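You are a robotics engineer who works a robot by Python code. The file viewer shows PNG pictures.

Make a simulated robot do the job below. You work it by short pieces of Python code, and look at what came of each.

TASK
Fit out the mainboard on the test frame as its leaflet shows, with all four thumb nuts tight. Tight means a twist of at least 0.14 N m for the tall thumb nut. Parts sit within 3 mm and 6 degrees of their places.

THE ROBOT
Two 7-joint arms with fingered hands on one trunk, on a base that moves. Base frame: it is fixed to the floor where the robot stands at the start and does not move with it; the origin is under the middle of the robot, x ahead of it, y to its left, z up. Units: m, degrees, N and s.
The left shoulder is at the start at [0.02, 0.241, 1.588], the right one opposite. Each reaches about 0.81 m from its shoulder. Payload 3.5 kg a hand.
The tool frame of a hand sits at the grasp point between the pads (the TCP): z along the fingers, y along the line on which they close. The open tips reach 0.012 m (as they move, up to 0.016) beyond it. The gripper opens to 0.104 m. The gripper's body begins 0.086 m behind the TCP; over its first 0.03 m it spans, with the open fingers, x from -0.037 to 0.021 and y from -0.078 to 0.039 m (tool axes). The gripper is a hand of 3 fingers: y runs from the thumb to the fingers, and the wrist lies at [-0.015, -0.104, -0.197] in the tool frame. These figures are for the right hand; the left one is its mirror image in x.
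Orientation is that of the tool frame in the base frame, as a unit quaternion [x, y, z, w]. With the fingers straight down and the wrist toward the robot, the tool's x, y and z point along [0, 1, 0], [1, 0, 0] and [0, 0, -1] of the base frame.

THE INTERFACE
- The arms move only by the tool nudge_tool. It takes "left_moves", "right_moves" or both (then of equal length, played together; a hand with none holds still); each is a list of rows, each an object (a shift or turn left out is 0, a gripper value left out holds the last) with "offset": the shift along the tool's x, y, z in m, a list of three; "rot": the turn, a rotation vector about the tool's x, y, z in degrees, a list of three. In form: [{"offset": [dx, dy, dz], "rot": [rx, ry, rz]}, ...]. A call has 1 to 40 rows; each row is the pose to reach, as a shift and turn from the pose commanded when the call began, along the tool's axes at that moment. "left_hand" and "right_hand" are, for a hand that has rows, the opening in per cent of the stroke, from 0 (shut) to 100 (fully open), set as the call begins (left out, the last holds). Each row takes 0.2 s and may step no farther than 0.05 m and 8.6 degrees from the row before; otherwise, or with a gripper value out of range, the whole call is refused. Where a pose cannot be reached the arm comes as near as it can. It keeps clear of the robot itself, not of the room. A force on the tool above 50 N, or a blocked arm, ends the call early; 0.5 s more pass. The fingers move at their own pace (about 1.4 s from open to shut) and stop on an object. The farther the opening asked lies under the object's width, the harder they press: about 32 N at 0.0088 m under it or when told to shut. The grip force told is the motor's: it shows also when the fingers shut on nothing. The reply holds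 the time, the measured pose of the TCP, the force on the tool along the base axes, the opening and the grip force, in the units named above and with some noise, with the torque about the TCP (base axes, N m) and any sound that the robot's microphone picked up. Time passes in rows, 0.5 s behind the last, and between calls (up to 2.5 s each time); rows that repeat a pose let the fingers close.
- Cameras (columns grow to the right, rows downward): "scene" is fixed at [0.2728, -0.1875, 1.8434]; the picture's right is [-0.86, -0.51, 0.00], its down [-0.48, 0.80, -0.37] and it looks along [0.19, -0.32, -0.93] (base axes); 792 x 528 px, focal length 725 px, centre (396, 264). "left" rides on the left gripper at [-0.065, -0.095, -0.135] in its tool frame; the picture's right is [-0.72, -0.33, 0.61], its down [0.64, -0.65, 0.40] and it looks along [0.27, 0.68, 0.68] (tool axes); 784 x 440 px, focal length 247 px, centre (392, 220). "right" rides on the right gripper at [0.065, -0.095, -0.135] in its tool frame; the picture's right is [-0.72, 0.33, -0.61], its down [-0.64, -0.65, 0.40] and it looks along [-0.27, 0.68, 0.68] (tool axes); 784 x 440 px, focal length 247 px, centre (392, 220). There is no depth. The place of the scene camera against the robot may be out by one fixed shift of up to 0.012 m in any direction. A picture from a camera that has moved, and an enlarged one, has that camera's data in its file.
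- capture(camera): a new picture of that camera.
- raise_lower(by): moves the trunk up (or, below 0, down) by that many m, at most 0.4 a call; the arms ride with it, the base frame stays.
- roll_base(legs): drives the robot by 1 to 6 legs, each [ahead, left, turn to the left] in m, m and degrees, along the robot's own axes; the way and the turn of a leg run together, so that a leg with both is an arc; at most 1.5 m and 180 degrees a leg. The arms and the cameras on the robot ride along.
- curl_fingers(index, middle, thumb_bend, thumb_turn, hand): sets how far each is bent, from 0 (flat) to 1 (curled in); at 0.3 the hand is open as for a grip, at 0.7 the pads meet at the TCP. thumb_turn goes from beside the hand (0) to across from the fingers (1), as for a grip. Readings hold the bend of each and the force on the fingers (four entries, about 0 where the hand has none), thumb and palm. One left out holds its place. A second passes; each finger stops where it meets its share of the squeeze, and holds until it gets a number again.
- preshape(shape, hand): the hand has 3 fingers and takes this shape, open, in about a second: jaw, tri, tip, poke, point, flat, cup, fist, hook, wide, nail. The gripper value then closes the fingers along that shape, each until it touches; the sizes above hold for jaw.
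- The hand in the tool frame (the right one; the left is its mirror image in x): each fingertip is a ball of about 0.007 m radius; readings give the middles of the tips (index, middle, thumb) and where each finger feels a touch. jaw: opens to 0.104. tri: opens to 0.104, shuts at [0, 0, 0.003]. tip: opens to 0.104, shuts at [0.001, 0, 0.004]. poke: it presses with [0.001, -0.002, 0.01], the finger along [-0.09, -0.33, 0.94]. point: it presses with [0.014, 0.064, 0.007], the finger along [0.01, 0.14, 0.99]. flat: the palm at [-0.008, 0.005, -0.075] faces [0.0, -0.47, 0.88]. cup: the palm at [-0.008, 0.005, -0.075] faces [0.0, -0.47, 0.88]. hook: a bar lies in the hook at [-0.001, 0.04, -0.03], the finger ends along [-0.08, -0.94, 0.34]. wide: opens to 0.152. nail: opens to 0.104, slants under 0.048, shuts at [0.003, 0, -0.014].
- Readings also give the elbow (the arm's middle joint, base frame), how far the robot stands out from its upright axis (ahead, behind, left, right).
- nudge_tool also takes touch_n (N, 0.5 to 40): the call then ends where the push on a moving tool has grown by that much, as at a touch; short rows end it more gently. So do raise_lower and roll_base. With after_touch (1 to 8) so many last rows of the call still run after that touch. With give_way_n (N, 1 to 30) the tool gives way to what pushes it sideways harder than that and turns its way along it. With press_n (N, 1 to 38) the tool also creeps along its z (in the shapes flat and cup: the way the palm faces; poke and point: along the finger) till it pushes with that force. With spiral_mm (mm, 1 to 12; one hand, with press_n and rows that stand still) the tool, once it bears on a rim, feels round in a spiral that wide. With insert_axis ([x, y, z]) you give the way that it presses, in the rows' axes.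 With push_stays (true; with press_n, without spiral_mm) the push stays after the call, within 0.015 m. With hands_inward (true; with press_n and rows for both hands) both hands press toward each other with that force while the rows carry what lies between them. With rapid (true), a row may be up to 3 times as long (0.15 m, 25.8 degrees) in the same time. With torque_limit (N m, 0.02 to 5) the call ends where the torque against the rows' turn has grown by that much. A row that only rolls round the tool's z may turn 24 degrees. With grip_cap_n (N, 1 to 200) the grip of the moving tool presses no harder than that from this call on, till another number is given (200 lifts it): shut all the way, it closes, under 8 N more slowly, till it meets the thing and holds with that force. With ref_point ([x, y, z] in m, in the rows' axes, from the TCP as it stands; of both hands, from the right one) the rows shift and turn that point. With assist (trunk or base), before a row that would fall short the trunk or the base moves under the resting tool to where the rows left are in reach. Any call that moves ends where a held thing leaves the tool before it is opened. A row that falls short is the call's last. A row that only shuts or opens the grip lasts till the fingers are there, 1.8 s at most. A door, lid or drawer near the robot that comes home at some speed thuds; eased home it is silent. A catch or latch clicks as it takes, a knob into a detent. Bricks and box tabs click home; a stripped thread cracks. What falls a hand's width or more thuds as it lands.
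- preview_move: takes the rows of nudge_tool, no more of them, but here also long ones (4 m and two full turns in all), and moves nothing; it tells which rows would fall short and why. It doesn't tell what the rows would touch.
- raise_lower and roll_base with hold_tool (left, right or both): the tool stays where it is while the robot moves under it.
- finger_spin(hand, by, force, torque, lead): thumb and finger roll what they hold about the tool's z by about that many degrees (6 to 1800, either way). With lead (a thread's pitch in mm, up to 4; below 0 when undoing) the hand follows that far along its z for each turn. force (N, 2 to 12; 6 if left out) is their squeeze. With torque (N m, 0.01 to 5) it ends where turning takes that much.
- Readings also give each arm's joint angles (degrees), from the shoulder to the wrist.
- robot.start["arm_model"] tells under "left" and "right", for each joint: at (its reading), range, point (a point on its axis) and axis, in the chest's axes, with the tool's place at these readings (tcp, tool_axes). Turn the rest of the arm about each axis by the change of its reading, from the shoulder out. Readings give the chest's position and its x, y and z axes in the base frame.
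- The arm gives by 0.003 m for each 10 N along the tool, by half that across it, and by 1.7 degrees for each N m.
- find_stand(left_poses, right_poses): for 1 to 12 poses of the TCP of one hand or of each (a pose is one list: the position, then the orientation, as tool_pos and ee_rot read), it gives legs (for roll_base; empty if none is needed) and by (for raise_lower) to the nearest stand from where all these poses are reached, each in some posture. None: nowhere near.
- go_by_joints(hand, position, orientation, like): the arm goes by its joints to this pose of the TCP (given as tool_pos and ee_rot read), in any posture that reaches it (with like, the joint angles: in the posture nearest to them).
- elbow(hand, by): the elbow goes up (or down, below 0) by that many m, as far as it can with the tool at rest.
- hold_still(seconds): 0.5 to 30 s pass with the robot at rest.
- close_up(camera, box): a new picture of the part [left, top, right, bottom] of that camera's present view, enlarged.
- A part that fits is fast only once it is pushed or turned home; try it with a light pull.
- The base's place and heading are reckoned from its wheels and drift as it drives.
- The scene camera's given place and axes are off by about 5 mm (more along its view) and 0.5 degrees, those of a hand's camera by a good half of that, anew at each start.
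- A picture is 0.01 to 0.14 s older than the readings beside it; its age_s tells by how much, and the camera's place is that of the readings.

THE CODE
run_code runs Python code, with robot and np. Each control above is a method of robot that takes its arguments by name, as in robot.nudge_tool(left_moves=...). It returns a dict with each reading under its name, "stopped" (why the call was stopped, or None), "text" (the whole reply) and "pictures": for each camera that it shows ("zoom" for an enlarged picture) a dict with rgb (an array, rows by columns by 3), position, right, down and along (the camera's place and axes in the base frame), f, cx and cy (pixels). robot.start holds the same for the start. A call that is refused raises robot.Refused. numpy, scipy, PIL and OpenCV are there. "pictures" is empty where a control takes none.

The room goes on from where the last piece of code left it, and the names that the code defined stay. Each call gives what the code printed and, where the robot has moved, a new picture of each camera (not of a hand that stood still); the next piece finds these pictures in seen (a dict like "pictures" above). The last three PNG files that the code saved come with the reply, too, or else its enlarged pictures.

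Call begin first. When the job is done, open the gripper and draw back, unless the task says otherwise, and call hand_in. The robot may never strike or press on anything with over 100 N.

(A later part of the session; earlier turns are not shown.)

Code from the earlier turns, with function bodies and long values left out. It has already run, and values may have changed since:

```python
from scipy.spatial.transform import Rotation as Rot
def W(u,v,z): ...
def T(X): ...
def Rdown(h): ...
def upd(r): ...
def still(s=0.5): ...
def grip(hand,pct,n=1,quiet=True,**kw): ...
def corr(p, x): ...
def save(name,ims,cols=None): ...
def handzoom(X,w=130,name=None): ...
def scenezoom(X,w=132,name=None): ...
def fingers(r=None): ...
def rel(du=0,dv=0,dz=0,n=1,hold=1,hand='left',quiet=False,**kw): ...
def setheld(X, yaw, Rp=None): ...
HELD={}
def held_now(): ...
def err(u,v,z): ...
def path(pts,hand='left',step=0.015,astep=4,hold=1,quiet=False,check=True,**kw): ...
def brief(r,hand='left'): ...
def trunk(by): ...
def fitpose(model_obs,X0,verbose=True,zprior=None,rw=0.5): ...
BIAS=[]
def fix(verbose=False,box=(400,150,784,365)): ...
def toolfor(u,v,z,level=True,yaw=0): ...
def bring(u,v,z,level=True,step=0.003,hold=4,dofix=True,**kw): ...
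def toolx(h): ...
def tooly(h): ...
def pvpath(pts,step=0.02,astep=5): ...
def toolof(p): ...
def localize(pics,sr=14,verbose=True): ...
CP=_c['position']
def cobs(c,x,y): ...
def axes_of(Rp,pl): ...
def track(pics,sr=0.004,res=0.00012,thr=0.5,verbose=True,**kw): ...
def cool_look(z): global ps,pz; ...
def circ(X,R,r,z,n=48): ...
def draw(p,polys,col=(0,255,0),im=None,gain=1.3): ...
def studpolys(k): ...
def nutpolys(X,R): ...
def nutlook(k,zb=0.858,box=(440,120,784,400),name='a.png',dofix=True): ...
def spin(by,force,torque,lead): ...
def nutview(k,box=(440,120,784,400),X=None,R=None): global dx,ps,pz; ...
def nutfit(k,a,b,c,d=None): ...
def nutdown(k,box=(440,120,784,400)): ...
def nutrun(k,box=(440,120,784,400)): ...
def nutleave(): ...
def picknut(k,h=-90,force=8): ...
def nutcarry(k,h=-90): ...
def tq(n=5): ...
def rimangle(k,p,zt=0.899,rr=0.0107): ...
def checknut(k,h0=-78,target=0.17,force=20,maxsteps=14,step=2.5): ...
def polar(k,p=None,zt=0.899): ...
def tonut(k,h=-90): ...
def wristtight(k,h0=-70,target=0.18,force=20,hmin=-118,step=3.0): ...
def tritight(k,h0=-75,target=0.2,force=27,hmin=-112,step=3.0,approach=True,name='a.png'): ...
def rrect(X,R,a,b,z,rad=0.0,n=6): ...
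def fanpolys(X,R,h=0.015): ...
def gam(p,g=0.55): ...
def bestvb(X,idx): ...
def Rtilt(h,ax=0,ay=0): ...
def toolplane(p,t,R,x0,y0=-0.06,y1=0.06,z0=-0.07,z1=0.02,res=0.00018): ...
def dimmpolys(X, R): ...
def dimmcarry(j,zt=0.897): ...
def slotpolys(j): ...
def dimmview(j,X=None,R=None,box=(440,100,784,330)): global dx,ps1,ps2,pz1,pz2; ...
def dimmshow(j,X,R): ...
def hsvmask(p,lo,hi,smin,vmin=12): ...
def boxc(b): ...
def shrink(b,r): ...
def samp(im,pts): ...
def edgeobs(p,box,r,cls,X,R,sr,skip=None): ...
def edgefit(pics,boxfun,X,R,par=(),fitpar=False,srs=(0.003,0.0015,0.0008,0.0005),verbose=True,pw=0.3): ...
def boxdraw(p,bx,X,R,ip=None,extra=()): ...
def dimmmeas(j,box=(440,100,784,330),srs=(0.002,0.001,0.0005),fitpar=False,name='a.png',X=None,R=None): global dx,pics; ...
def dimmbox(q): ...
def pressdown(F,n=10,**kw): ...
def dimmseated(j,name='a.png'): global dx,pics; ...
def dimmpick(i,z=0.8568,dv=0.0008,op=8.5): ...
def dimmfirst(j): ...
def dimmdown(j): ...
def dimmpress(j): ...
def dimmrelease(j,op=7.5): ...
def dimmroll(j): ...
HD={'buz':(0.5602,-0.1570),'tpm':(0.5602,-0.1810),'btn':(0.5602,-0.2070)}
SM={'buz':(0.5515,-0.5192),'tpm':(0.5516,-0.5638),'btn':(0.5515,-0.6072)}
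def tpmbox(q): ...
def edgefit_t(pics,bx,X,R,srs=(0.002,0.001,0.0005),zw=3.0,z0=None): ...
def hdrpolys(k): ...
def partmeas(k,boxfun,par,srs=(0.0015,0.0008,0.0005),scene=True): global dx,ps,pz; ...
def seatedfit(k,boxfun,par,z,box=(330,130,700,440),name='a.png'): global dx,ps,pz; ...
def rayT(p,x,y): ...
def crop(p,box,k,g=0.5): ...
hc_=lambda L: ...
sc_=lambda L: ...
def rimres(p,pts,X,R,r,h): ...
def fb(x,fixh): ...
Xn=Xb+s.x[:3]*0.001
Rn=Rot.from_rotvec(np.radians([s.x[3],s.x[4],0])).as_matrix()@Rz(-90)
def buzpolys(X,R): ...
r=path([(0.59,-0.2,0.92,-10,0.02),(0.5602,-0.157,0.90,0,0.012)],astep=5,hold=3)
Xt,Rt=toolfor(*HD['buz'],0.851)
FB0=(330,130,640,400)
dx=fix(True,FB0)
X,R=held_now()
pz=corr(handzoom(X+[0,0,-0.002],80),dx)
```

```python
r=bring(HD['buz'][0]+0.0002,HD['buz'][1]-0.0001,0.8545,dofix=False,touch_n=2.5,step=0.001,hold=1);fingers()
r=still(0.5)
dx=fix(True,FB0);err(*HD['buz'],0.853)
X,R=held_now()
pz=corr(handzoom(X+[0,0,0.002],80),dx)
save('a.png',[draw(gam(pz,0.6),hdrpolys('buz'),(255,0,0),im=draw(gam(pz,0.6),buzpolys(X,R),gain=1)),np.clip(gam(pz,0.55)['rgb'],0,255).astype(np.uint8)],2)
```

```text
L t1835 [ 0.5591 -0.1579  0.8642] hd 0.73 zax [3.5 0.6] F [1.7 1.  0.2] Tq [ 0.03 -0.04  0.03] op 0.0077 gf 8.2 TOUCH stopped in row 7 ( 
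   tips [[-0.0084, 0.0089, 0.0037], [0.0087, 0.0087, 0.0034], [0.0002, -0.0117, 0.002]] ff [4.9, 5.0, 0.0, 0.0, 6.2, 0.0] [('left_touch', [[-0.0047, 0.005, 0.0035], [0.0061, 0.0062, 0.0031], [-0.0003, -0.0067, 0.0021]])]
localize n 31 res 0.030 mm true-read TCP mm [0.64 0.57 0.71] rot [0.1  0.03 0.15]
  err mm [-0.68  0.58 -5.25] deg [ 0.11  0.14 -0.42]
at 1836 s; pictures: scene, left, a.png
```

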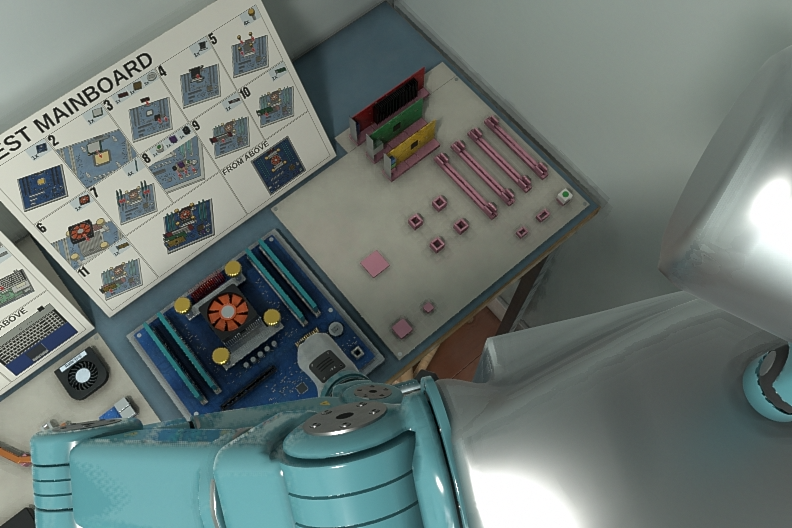

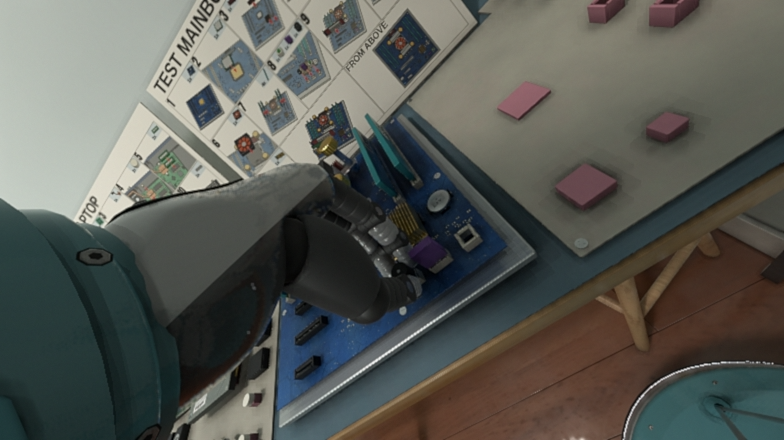

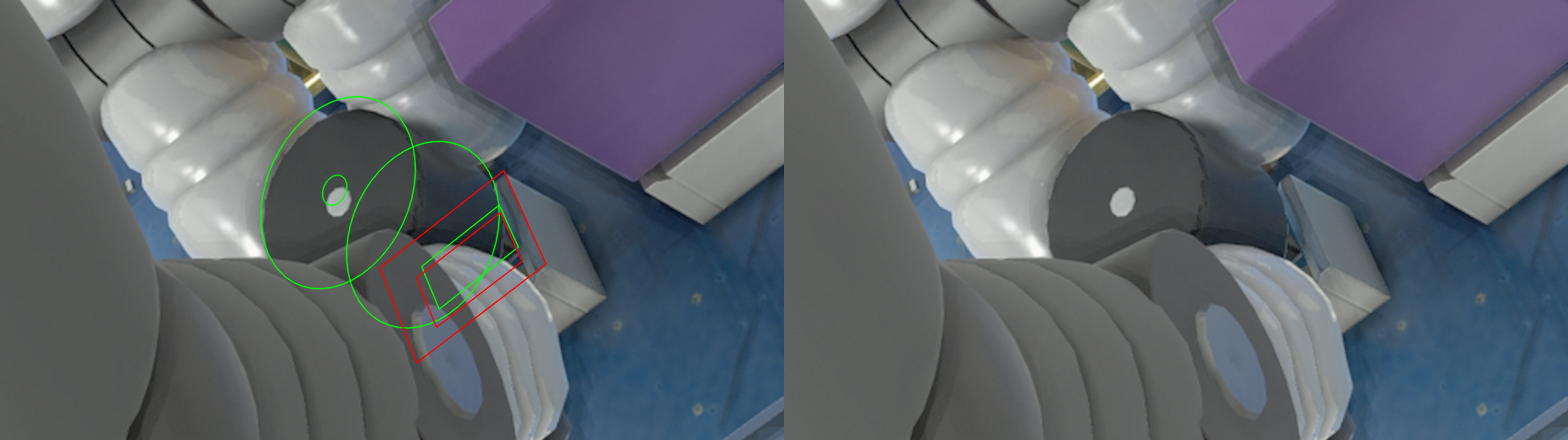

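```python
r=grip('left',0,3,grip_cap_n=12);brief(r)
r=pressdown(5,8);print(r['text'][-300:])
dx=fix(True,FB0);err(*HD['buz'],0.853)
X,R=held_now()
pz=corr(handzoom(X+[0,0,0.002],80),dx)
save('a.png',[draw(gam(pz,0.6),hdrpolys('buz'),(255,0,0),im=draw(gam(pz,0.6),buzpolys(X,R),gain=1)),np.clip(gam(pz,0.55)['rgb'],0,255).astype(np.uint8)],2)
```

```text
L t1836 [ 0.5591 -0.1577  0.8642] hd 0.73 zax [3.5 0.6] F [0.3 0.6 0.4] Tq [0.02 0.01 0.01] op 0.0074 gf 12.3  
L t1838 [ 0.5591 -0.1585  0.8627] hd 0.73 zax [3.6 0.7] F [-1.7  1.2  5.5] Tq [ 0.04  0.03 -0.02] op 0.0077 gf 11.5  
   tips [[-0.0089, 0.0074, 0.0039], [0.0087, 0.0087, 0.0034], [0.0003, -0.0108, 0.0029]] ff [6.2, 8.3, 0.0, 0.0, 11.2, 0.1] [('left_touch', [[-0.0048, 0.0056, 0.0028], [0.006, 0.0064, 0.0033], [-0.0001, -0.0059, 0.0019]])]
of: [100.0, -60.0]
trunk travel left (down, up): [-0.447, 0.307]
robot x, y, heading: [0.1247, -0.3497, -45.2]
stands out: [0.277, 0.24, 0.538, 0.323]
chest position: [0.1365, -0.3606, 1.3542]
chest axes: [[0.7055, -0.7076, -0.0397], [0.7082, 0.706, 0.0001], [0.028, -0.0282, 0.9992]]
stops so far: 1
localize n 29 res 0.028 mm true-read TCP mm [ 0.31 -0.66 -0.43] rot [ 0.08 -0.03  0.07]
  err mm [-0.51  0.62 -4.15] deg [ 0.15  0.25 -0.42]
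at 1838 s; pictures: scene, a.png
```

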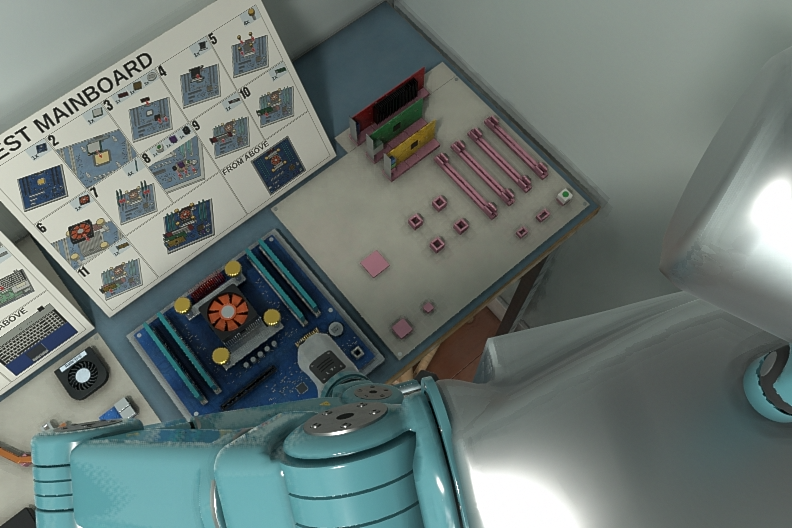

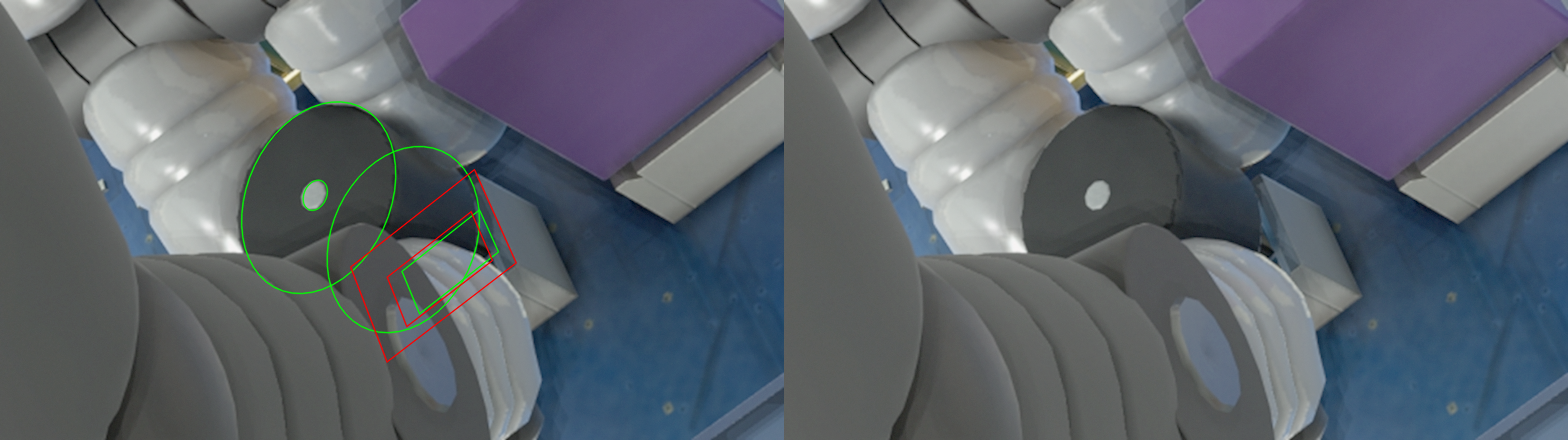

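```python
r=grip('left',0,2,grip_cap_n=14)
r=pressdown(10,10);print([l for l in r['text'].split('\n') if 'heard' in l])
dx=fix(True,FB0);err(*HD['buz'],0.853)
X,R=held_now()
pz=corr(handzoom(X+[0,0,0.002],80),dx)
save('a.png',[draw(gam(pz,0.6),hdrpolys('buz'),(255,0,0),im=draw(gam(pz,0.6),buzpolys(W(*HD['buz'],0.853),np.eye(3)),gain=1)),np.clip(gam(pz,0.55)['rgb'],0,255).astype(np.uint8)],2)
```

```text
L t1841 [ 0.5583 -0.1579  0.8618] hd 0.57 zax [3.6 0.5] F [-1.5  0.9  8.1] Tq [-0.02 -0.01 -0.05] op 0.0081 gf 14.4  
   tips [[-0.0089, 0.0074, 0.0039], [0.0081, 0.0089, 0.0028], [0.0014, -0.0111, 0.002]] ff [7.8, 9.1, 0.1, 0.1, 14.0, 0.0] [('left_touch', [[-0.0051, 0.0052, 0.0031], [0.0055, 0.0065, 0.0031], [0.0, -0.0052, 0.0021]])]
[]
localize n 31 res 0.031 mm true-read TCP mm [-0.39 -1.42 -0.1 ] rot [-0.03 -0.09  0.01]
  err mm [-0.47  0.78 -3.36] deg [ 0.28  0.3  -0.31]
at 1841 s; pictures: scene, a.png
```

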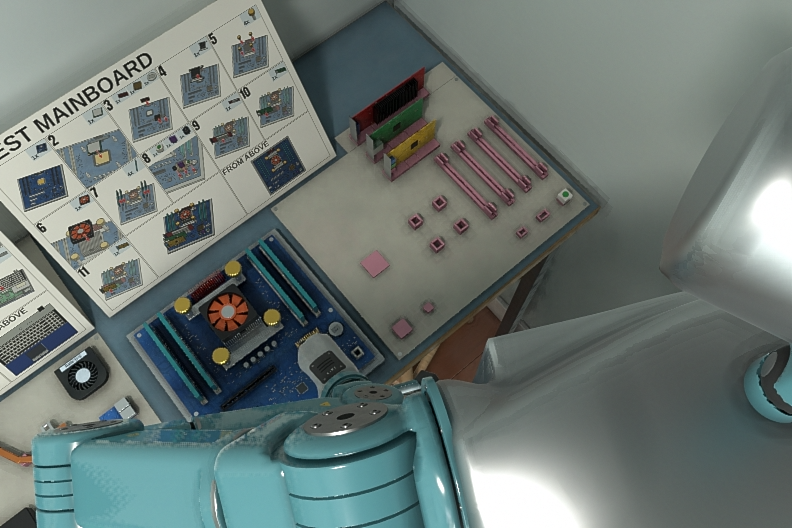

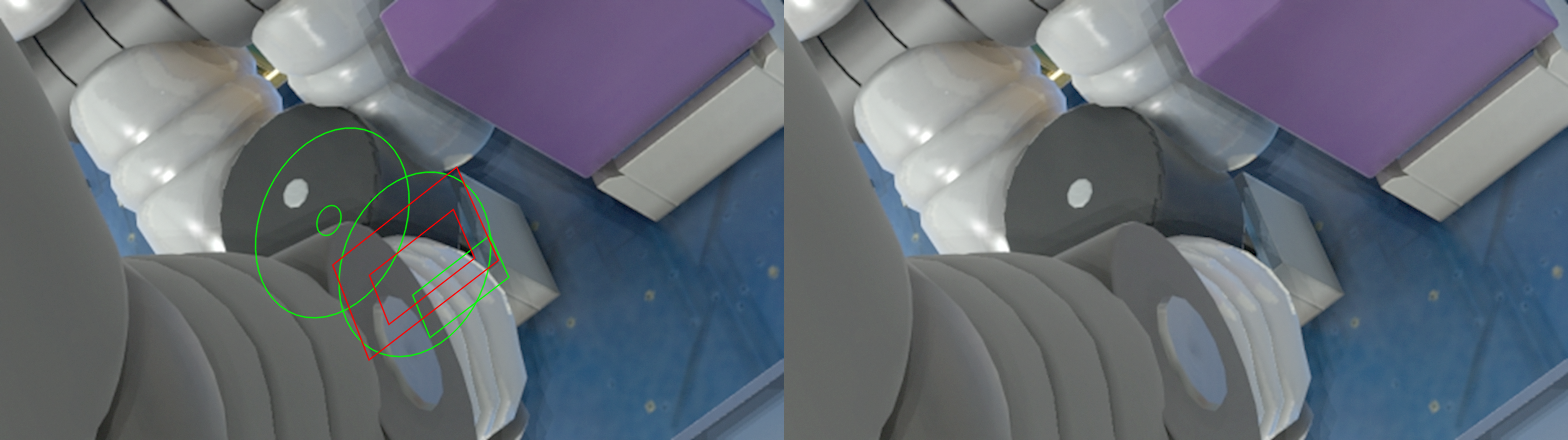

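```python
pz2=corr(handzoom(W(0.558,-0.161,0.854),42),dx)
X,R=held_now()
a=np.clip(gam(pz2,0.42)['rgb'],0,255).astype(np.uint8)
Xh=W(*HD['buz'],0.858)
save('a.png',[a,draw(gam(pz2,0.42),hdrpolys('buz'),(255,0,0),im=draw(gam(pz2,0.42),buzpolys(Xh,np.eye(3)),gain=1))],2)
r=still(1.0);brief(r);fingers()
```

```text
L t1842 [ 0.5583 -0.158   0.8616] hd 0.57 zax [3.6 0.5] F [-0.7  0.9  9.6] Tq [-0.01  0.01 -0.05] op 0.0081 gf 14.0  
   tips [[-0.0089, 0.0074, 0.0039], [0.0081, 0.0089, 0.0028], [0.0014, -0.0111, 0.002]] ff [7.7, 9.3, 0.0, 0.0, 14.2, 0.0] [('left_touch', [[-0.0049, 0.0053, 0.0027], [0.0062, 0.0062, 0.0025], [0.0004, -0.0065, 0.0028]])]
at 1842 s; pictures: scene, a.png
```

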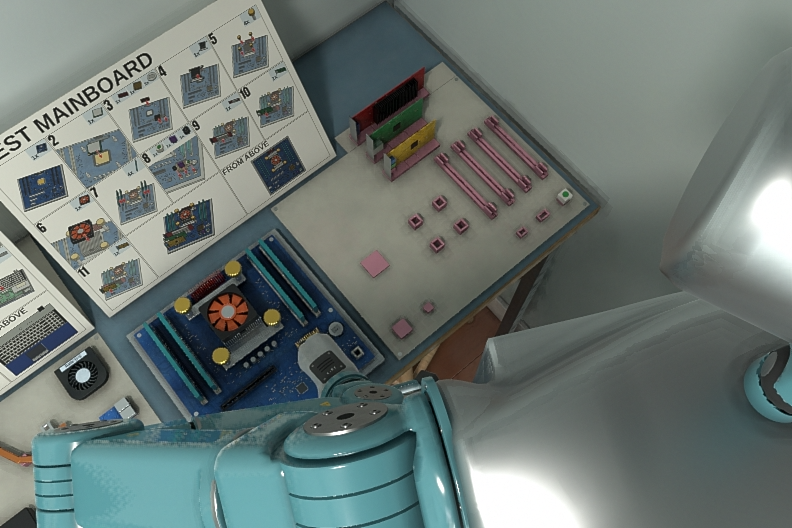

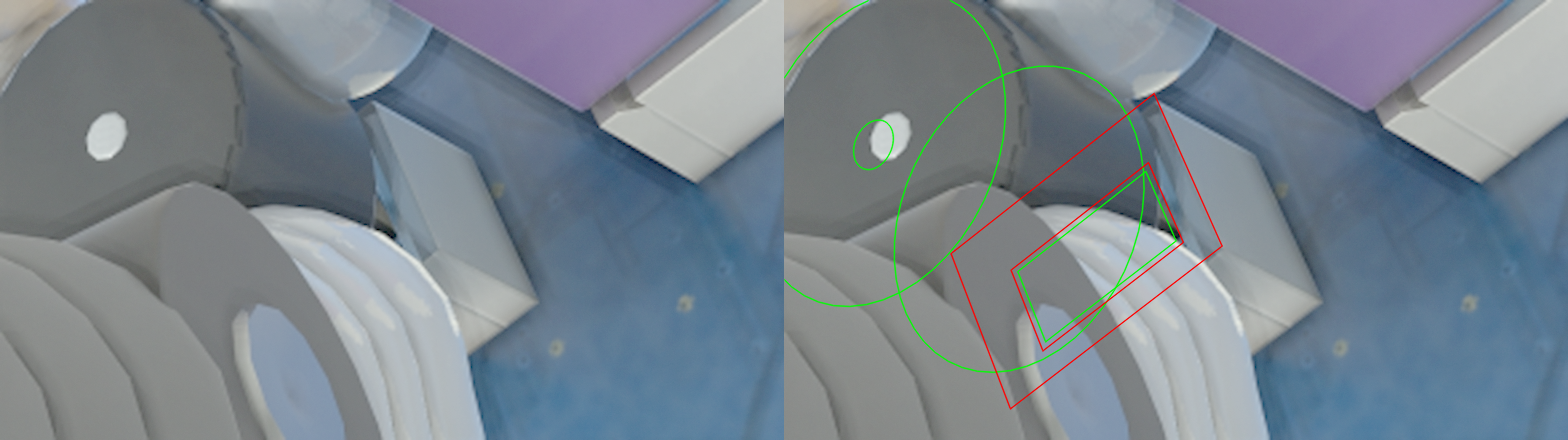

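```python
r=rel(0,0.001,0,n=1,hold=2);print([l for l in r['text'].split('\n') if 'heard' in l])
r=pressdown(12,10);print([l for l in r['text'].split('\n') if 'heard' in l])
dx=fix(True,FB0);err(*HD['buz'],0.853)
pz=corr(handzoom(W(*HD['buz'],0.858),70),dx)
save('a.png',[draw(gam(pz,0.6),hdrpolys('buz'),(255,0,0),im=draw(gam(pz,0.6),buzpolys(W(*HD['buz'],0.853),np.eye(3)),gain=1)),np.clip(gam(pz,0.5)['rgb'],0,255).astype(np.uint8)],2)
```

```text
L t1843 [ 0.5582 -0.1579  0.8614] hd 0.58 zax [3.7 0.5] F [-0.7 -0.1  9.7] Tq [ 0.02 -0.03 -0.05] op 0.0081 gf 14.2  
[]
L t1845 [ 0.5596 -0.159   0.8596] hd 0.58 zax [3.8 0.4] F [-1.1 -0.1 10.9] Tq [ 0.   -0.01 -0.04] op 0.0082 gf 13.9  
   tips [[-0.0089, 0.0074, 0.0039], [0.0087, 0.0096, 0.0025], [0.0009, -0.0104, 0.0024]] ff [8.4, 9.7, 0.0, 0.0, 14.2, 0.0] [('left_touch', [[-0.0053, 0.0056, 0.0027], [0.006, 0.0061, 0.0033], [0.0004, -0.0052, 0.0013]])]
[]
localize n 31 res 0.035 mm true-read TCP mm [-0.05 -0.05  0.38] rot [ 0.2  -0.1   0.08]
  err mm [-0.39  0.78 -1.21] deg [ 0.3   0.45 -0.32]
at 1845 s; pictures: scene, a.png
```

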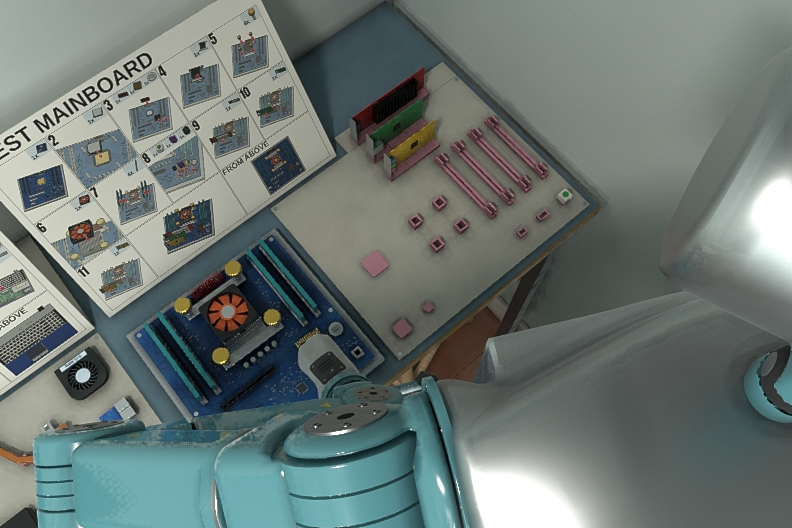

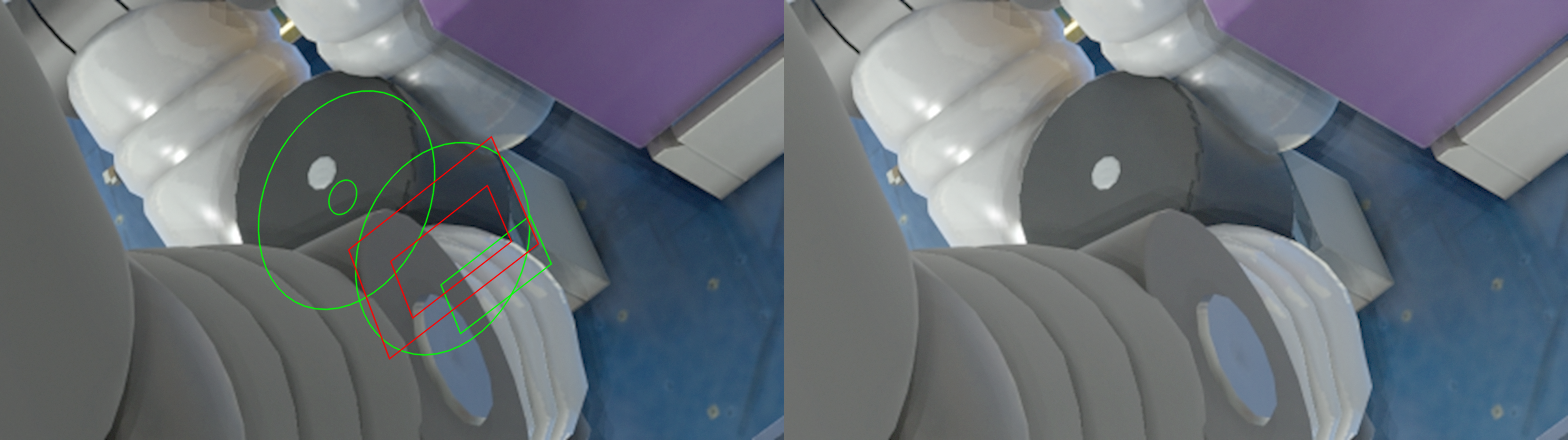

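```python
hd_=lambda r:[l for l in r['text'].split('\n') if 'heard' in l]
r=rel(-0.0004,0.0006,0,n=1,hold=1,grip_cap_n=16);print(hd_(r))
r=pressdown(13,10);print(hd_(r))
dx=fix(True,FB0);err(*HD['buz'],0.853)
pz=corr(handzoom(W(*HD['buz'],0.858),70),dx)
save('a.png',[draw(gam(pz,0.6),hdrpolys('buz'),(255,0,0),im=draw(gam(pz,0.6),buzpolys(W(*HD['buz'],0.853),np.eye(3)),gain=1)),np.clip(gam(pz,0.5)['rgb'],0,255).astype(np.uint8)],2)
```

```text
L t1846 [ 0.5578 -0.1579  0.8572] hd 0.58 zax [3.7 0.5] F [0.7 0.  5.6] Tq [ 0.03 -0.03  0.02] op 0.0067 gf 15.9  ['heard: snap']
['heard: snap']
L t1848 [ 0.5585 -0.1581  0.8556] hd -0.00 zax [3.9 0.6] F [ 0.2  0.4 11.5] Tq [ 0.   -0.07  0.  ] op 0.0083 gf 15.8  
   tips [[-0.0077, 0.0077, 0.004], [0.0092, 0.0089, 0.0026], [0.0009, -0.0104, 0.0024]] ff [10.4, 11.7, 0.0, 0.1, 15.3, 0.1] [('left_touch', [[-0.005, 0.005, 0.0027], [0.0061, 0.0063, 0.0033], [0.0, -0.0048, 0.0019]])]
[]
localize n 28 res 0.030 mm true-read TCP mm [-0.35  0.16  0.66] rot [-0.08 -0.04  0.  ]
  err mm [-0.09  0.01  2.17] deg [0.25 0.53 0.22]
at 1848 s; pictures: scene, left, a.png
```

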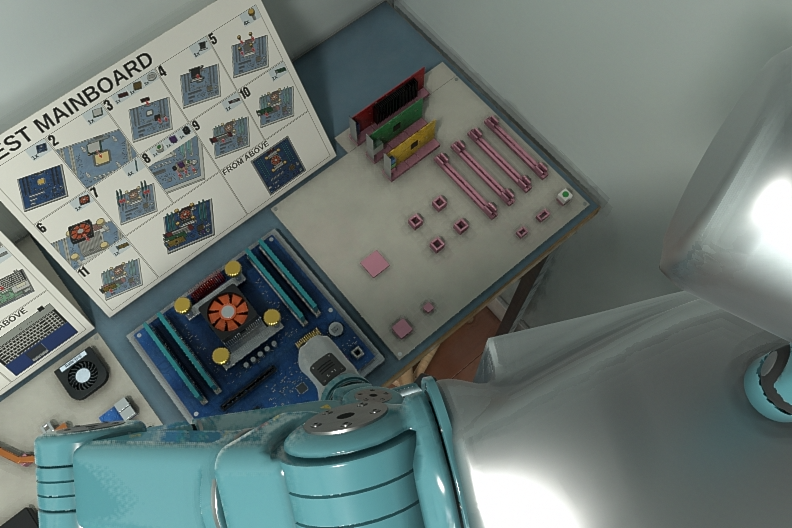

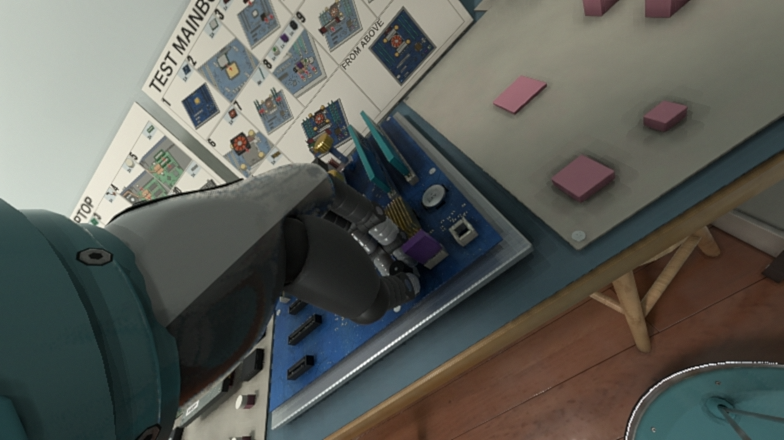

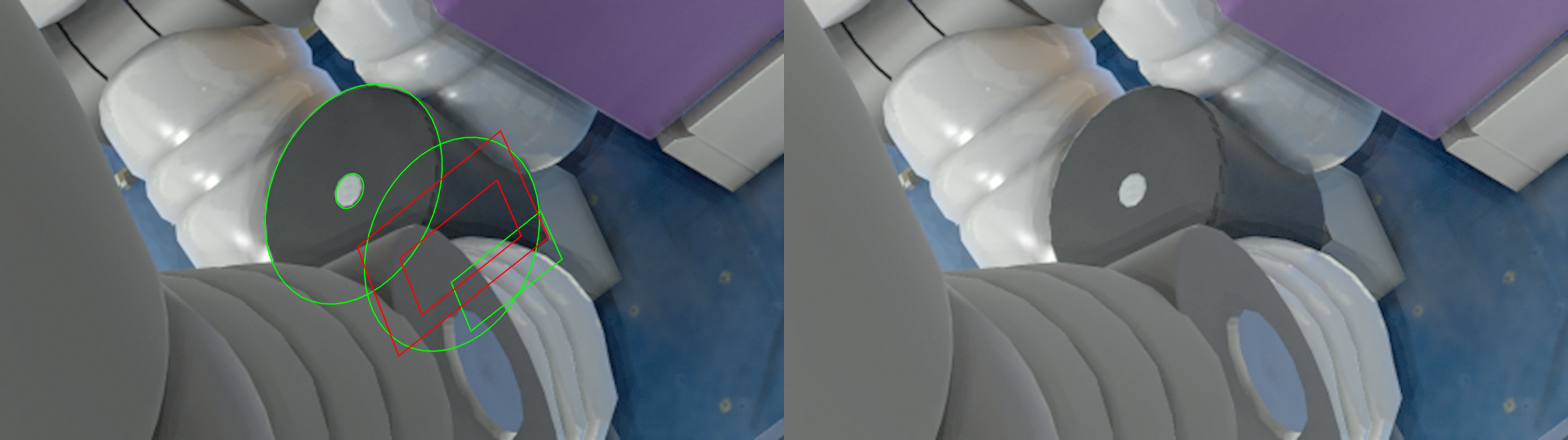

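```python
r=rel(0,0,0.004,n=2,hold=2);fingers()
r=grip('left',12.5,4,grip_cap_n=8);brief(r);fingers()
r=rel(0,0,0.012,n=6,hold=1,touch_n=2.5);fingers()
r=rel(0,0,0.03,n=5,hold=2,touch_n=3);fingers()
dx=fix(True,FB0)
pz=corr(handzoom(W(*HD['buz'],0.858),70),dx)
save('a.png',[draw(gam(pz,0.6),buzpolys(W(*HD['buz'],0.853),np.eye(3)),gain=1)],1)
```

```text
L t1849 [ 0.5584 -0.1582  0.8561] hd 0.15 zax [3.7 0.7] F [1.2 0.1 4.4] Tq [ 0.   -0.04 -0.02] op 0.0081 gf 16.3  
   tips [[-0.0077, 0.0077, 0.004], [0.0084, 0.0094, 0.0031], [0.0003, -0.0102, 0.0016]] ff [9.7, 10.1, 0.1, 0.0, 14.2, 0.1] [('left_touch', [[-0.0052, 0.0051, 0.003], [0.0056, 0.0056, 0.0032], [-0.0002, -0.0046, 0.0025]])]
L t1851 [ 0.5576 -0.1579  0.8568] hd 0.15 zax [3.9 0.7] F [-2.1  0.9  0.7] Tq [ 0.03 -0.04  0.01] op 0.0138 gf 0.1  
   tips [[-0.0096, 0.0142, 0.0043], [0.0091, 0.0123, 0.0031], [-0.0006, -0.0151, 0.0029]] ff [0.0, 3.2, 0.0, 0.1, 0.0, 0.0] [('left_touch', [None, [0.0083, 0.0303, 0.0005], None])]
L t1852 [ 0.5592 -0.1573  0.8658] hd 0.15 zax [3.7 0.7] F [ 1.4 -0.8  0.1] Tq [0.   0.   0.03] op 0.0147 gf 0.0  
   tips [[-0.0096, 0.0142, 0.0043], [0.0091, 0.0145, 0.0043], [-0.0006, -0.0151, 0.0029]] ff [0.0, 0.1, 0.0, 0.0, 0.0, 0.1] []
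L t1854 [ 0.559  -0.1575  0.8975] hd 0.15 zax [3.8 0.6] F [0.5 1.  0.5] Tq [-0.05  0.02 -0.03] op 0.0147 gf 0.1  
   tips [[-0.0096, 0.0142, 0.0043], [0.0091, 0.0145, 0.0043], [-0.0006, -0.0151, 0.0029]] ff [0.1, 0.0, 0.1, 0.1, 0.1, 0.0] []
localize n 40 res 0.030 mm true-read TCP mm [ 0.02 -1.35  0.29] rot [-0.06 -0.08  0.03]
at 1854 s; pictures: scene, left, a.png
```

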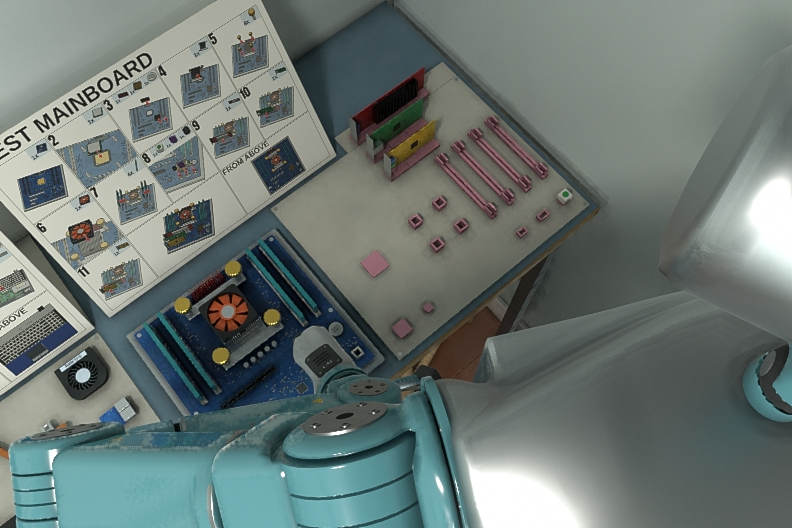

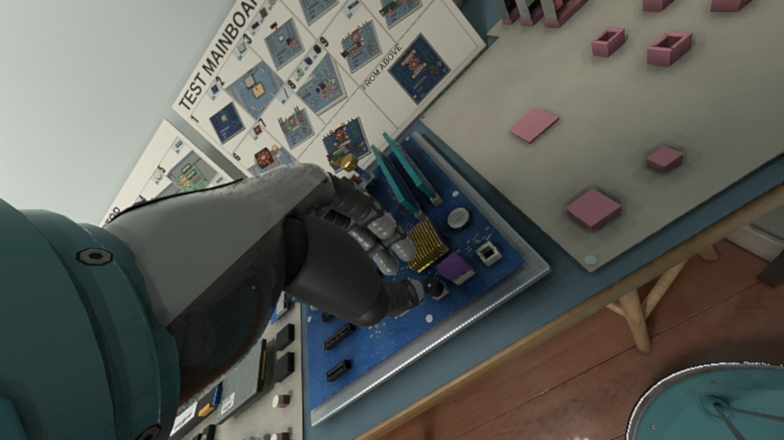

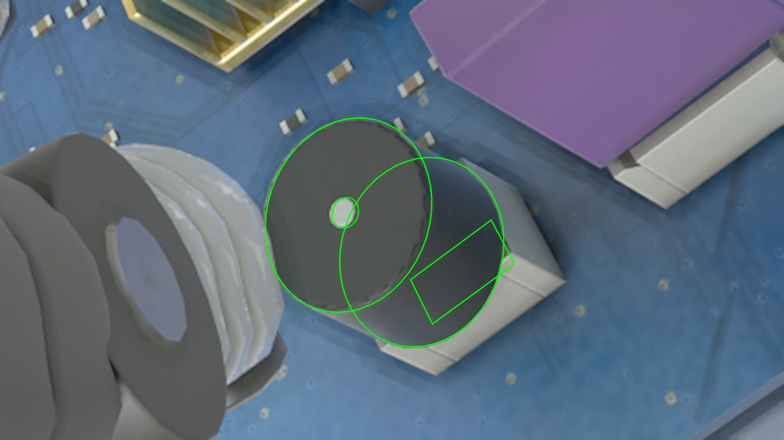

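```python
r=path([(0.559,-0.17,0.93,0),(0.56,-0.40,0.93,0,0.025)],hold=1)
r=upd(robot.preshape(shape='tip',hand='left'));r=grip('left',28,4);brief(r);fingers()
trunk(-0.05)
Rb=Rtilt(0,0,-15);print(T(Rb[:,2]))
pvpath([(0.5516,-0.57,0.90,Rb),(0.5516,-0.6077,0.87,Rb),(0.5516,-0.6077,0.842,Rb)])
print('cam at pick',T(W(0.5516,-0.6077,0.843)+Rb@CP))
```

```text
L t1857 [ 0.5593 -0.401   0.9303] hd 0.11 zax [-0.2 -0. ] F [-0.1  0.3 -0.2] Tq [-0.05  0.02  0.  ] op 0.0147 gf 0.1  
L t1860 [ 0.5592 -0.4009  0.93  ] hd 0.11 zax [-0.2 -0. ] F [-0.3 -0.4 -0.3] Tq [0.02 0.03 0.  ] op 0.0307 gf 0.0  
   tips [[0.0, 0.0213, 0.0044], [0.0092, -0.0042, -0.0473], [0.0008, -0.0227, 0.0026]] ff [0.0, 0.0, 0.0, 0.1, 0.0, 0.0] []
L t1863 [ 0.5592 -0.4007  0.9302] hd 0.11 zax [-0.1 -0.2] F [ 0.8 -0.1 -0.4] Tq [-0.02  0.02 -0.02] op 0.0307 gf 0.0  
chest [0.1434, -0.3667, 1.3023] Relbow [ 0.1314 -0.5333  1.0025] Lelbow [ 0.6187 -0.1575  1.1286] [59.4, 14.9, -96.5, 118.1, 23.4, -115.4, 123.2]
[ 0.     -0.2588 -0.9659]
14 every row is in reach
cam at pick [ 0.4602 -0.6337  0.9917]
at 1863 s; pictures: scene, right, left
```

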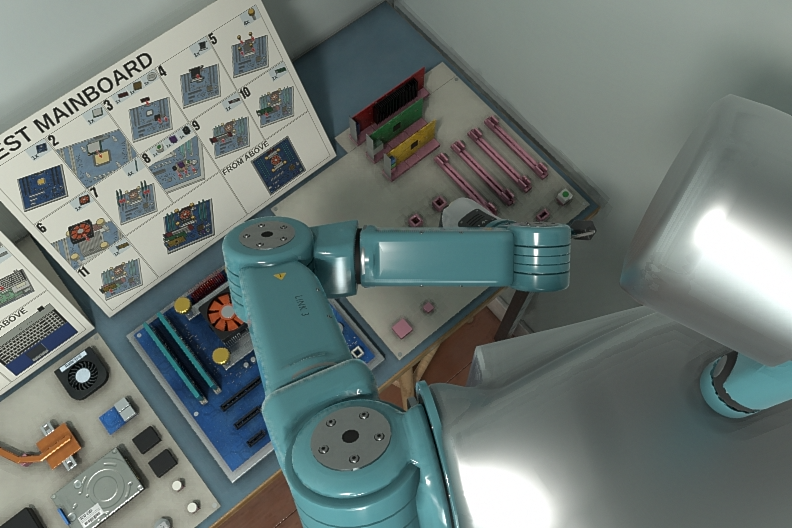

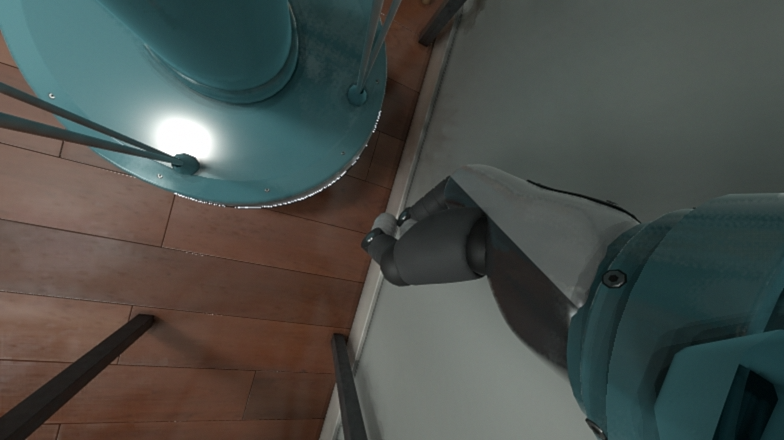

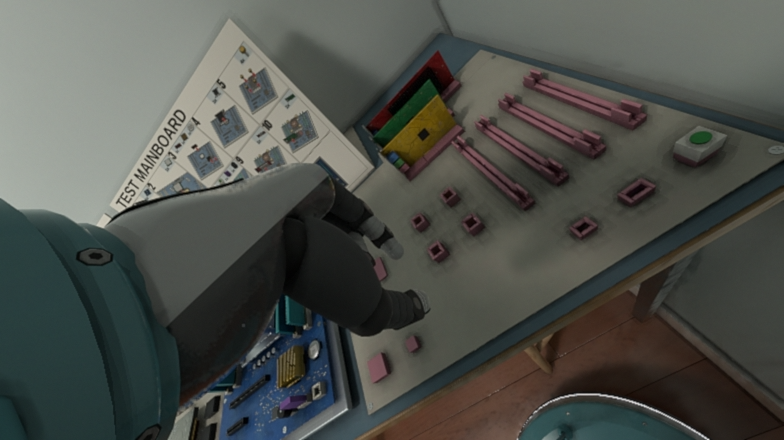

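```python
r=path([(0.5516,-0.57,0.90,Rb,0.02),(0.5516,-0.6,0.885,Rb,0.01)],hold=3,touch_n=5)
Xb=W(*SM['btn'],0.845)
pz=handzoom(Xb,90);ps=scenezoom(Xb,44)
def btnpolys(X,R,h=0.012): return [rrect(X,R,0.016,0.016,0),rrect(X,R,0.016,0.016,h),circ(X,R,0.005,h+0.002),rrect(X,R,0.008,0.008,-0.006)]
save('a.png',[draw(gam(p,0.7),btnpolys(W(*SM['btn'],0.8333),np.eye(3)),gain=1) for p in (pz,ps)],2)
```

```text
L t1872 [ 0.5514 -0.5989  0.8849] hd 0.13 zax [  0.2 -14.8] F [-0.6 -0.2  0.2] Tq [ 0.01 -0.04  0.02] op 0.0307 gf 0.0
at 1872 s; pictures: scene, left, a.png
```

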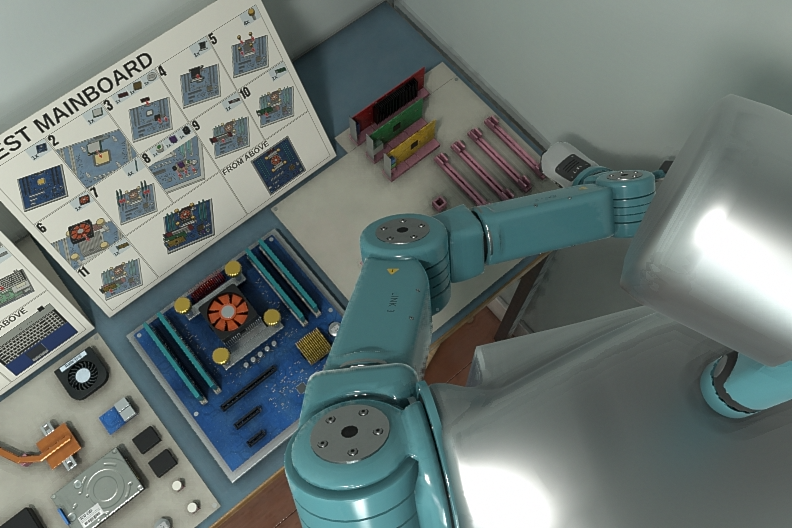

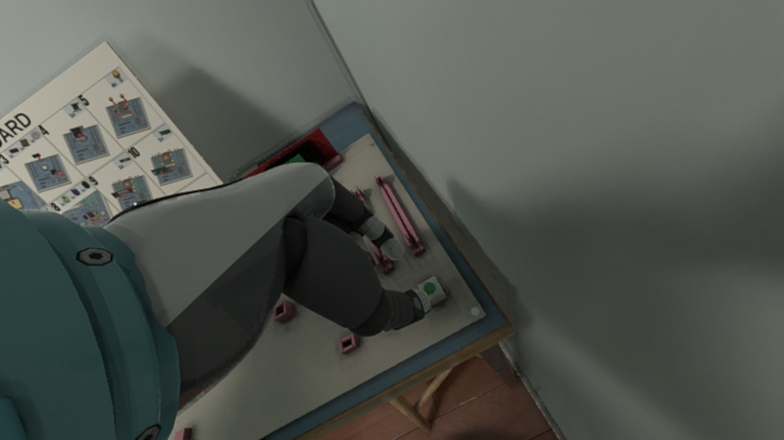

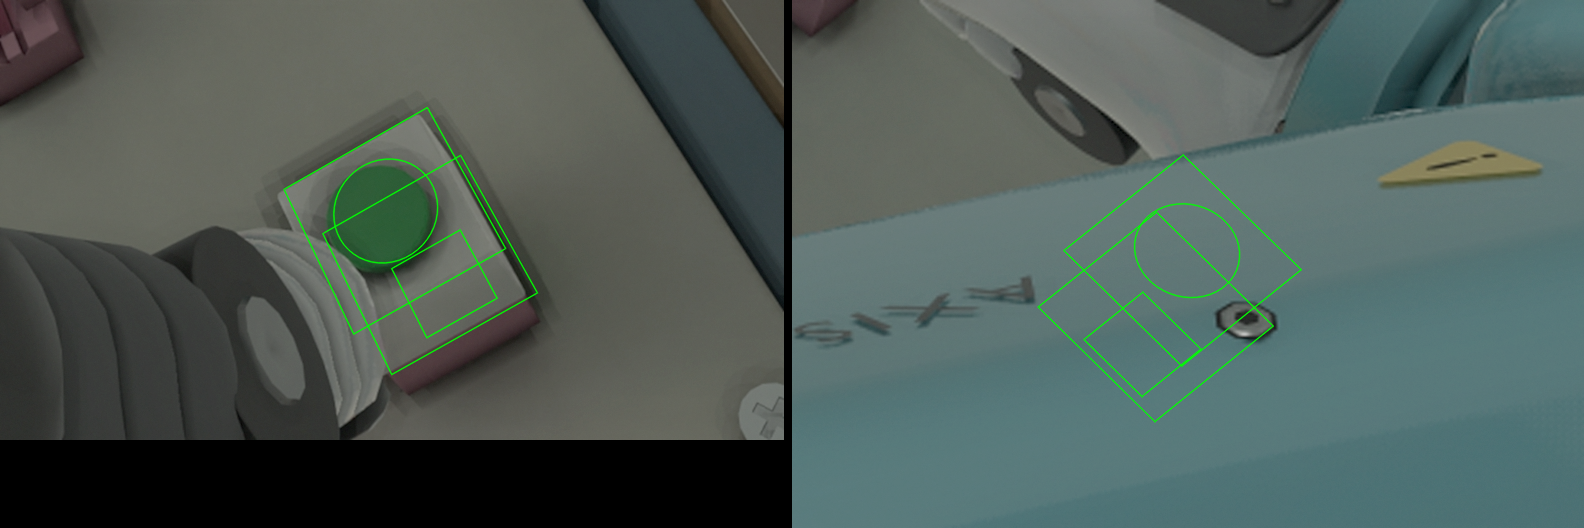

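```python
r=path([(0.5522,-0.6061,0.862,Rb,0.008),(0.5522,-0.6061,0.8435,Rb,0.003)],hold=3,touch_n=3);fingers()
pz=handzoom(W(*SM['btn'],0.842),100)
save('a.png',[draw(gam(pz,0.6),btnpolys(W(0.5516,-0.607,0.8333),np.eye(3),0.011),gain=1)],1)
```

```text
L t1875 [ 0.5514 -0.6056  0.8422] hd 0.14 zax [  0.3 -14.9] F [ 0.4  0.3 -0.7] Tq [ 0.01 -0.03  0.01] op 0.0307 gf 0.1  
   tips [[0.0, 0.0213, 0.0044], [0.0092, -0.0042, -0.0473], [0.0008, -0.0227, 0.0026]] ff [0.0, 0.1, 0.0, 0.0, 0.0, 0.0] []
at 1875 s; pictures: scene, left, a.png
```

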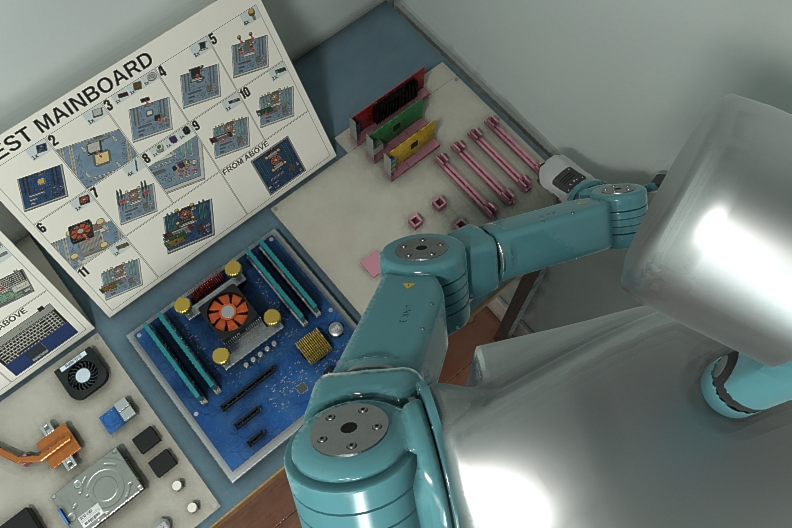

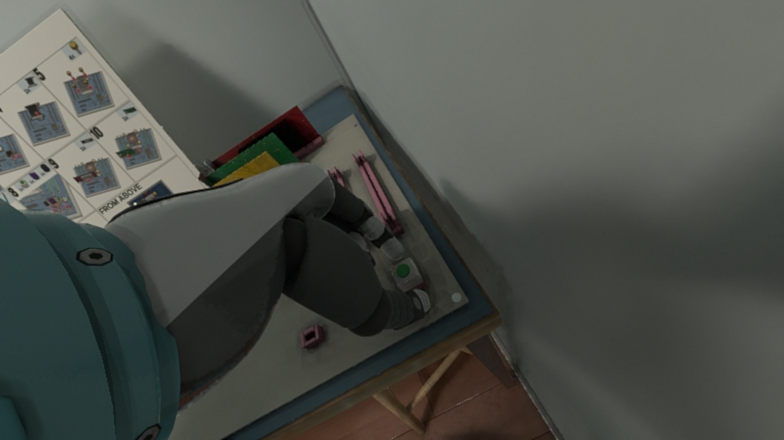

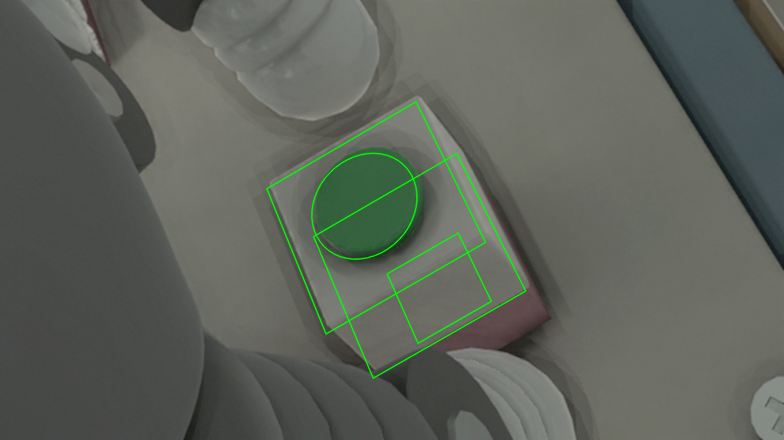

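```python
r=rel(0.0006,-0.0007,0.0005,n=1,hold=2)
r=grip('left',0,12,grip_cap_n=8);brief(r);fingers()
pz=handzoom(W(*SM['btn'],0.842),100)
r=rel(0,0,0.012,n=6,hold=1,touch_n=6);fingers()
pz2=handzoom(W(*SM['btn'],0.854),100)
save('a.png',[draw(gam(pz,0.6),btnpolys(W(0.5516,-0.6073,0.8333),np.eye(3),0.011),gain=1),draw(gam(pz2,0.6),btnpolys(W(0.5516,-0.6073,0.8453),np.eye(3),0.011),gain=1)],2)
```

```text
L t1875 [ 0.5524 -0.6065  0.8434] hd 0.13 zax [  0.2 -14.8] F [-0.2  0.  -0.3] Tq [-0.   -0.02 -0.03] op 0.0307 gf 0.0  
L t1878 [ 0.5523 -0.6067  0.8434] hd 0.13 zax [  0.2 -14.8] F [-1.2  0.8  1. ] Tq [0.02 0.01 0.  ] op 0.0124 gf 7.8  
   tips [[-0.0008, 0.0117, 0.0039], [0.0086, -0.0019, -0.06], [0.0002, -0.0145, 0.0027]] ff [7.1, 0.0, 0.0, 0.0, 7.1, 0.0] [('left_touch', [[0.0006, 0.0074, 0.0045], None, [0.0004, -0.0084, 0.0035]])]
L t1880 [ 0.5525 -0.6059  0.8556] hd 0.13 zax [  0.2 -14.8] F [-0.4  0.8  0.9] Tq [0.04 0.   0.02] op 0.0124 gf 7.8  
   tips [[-0.0008, 0.0117, 0.0039], [0.0086, -0.0019, -0.06], [0.0002, -0.0145, 0.0027]] ff [7.2, 0.0, 0.0, 0.0, 7.0, 0.0] [('left_touch', [[-0.0003, 0.0079, 0.0041], None, [0.0, -0.0078, 0.0038]])]
at 1880 s; pictures: scene, left, a.png
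```

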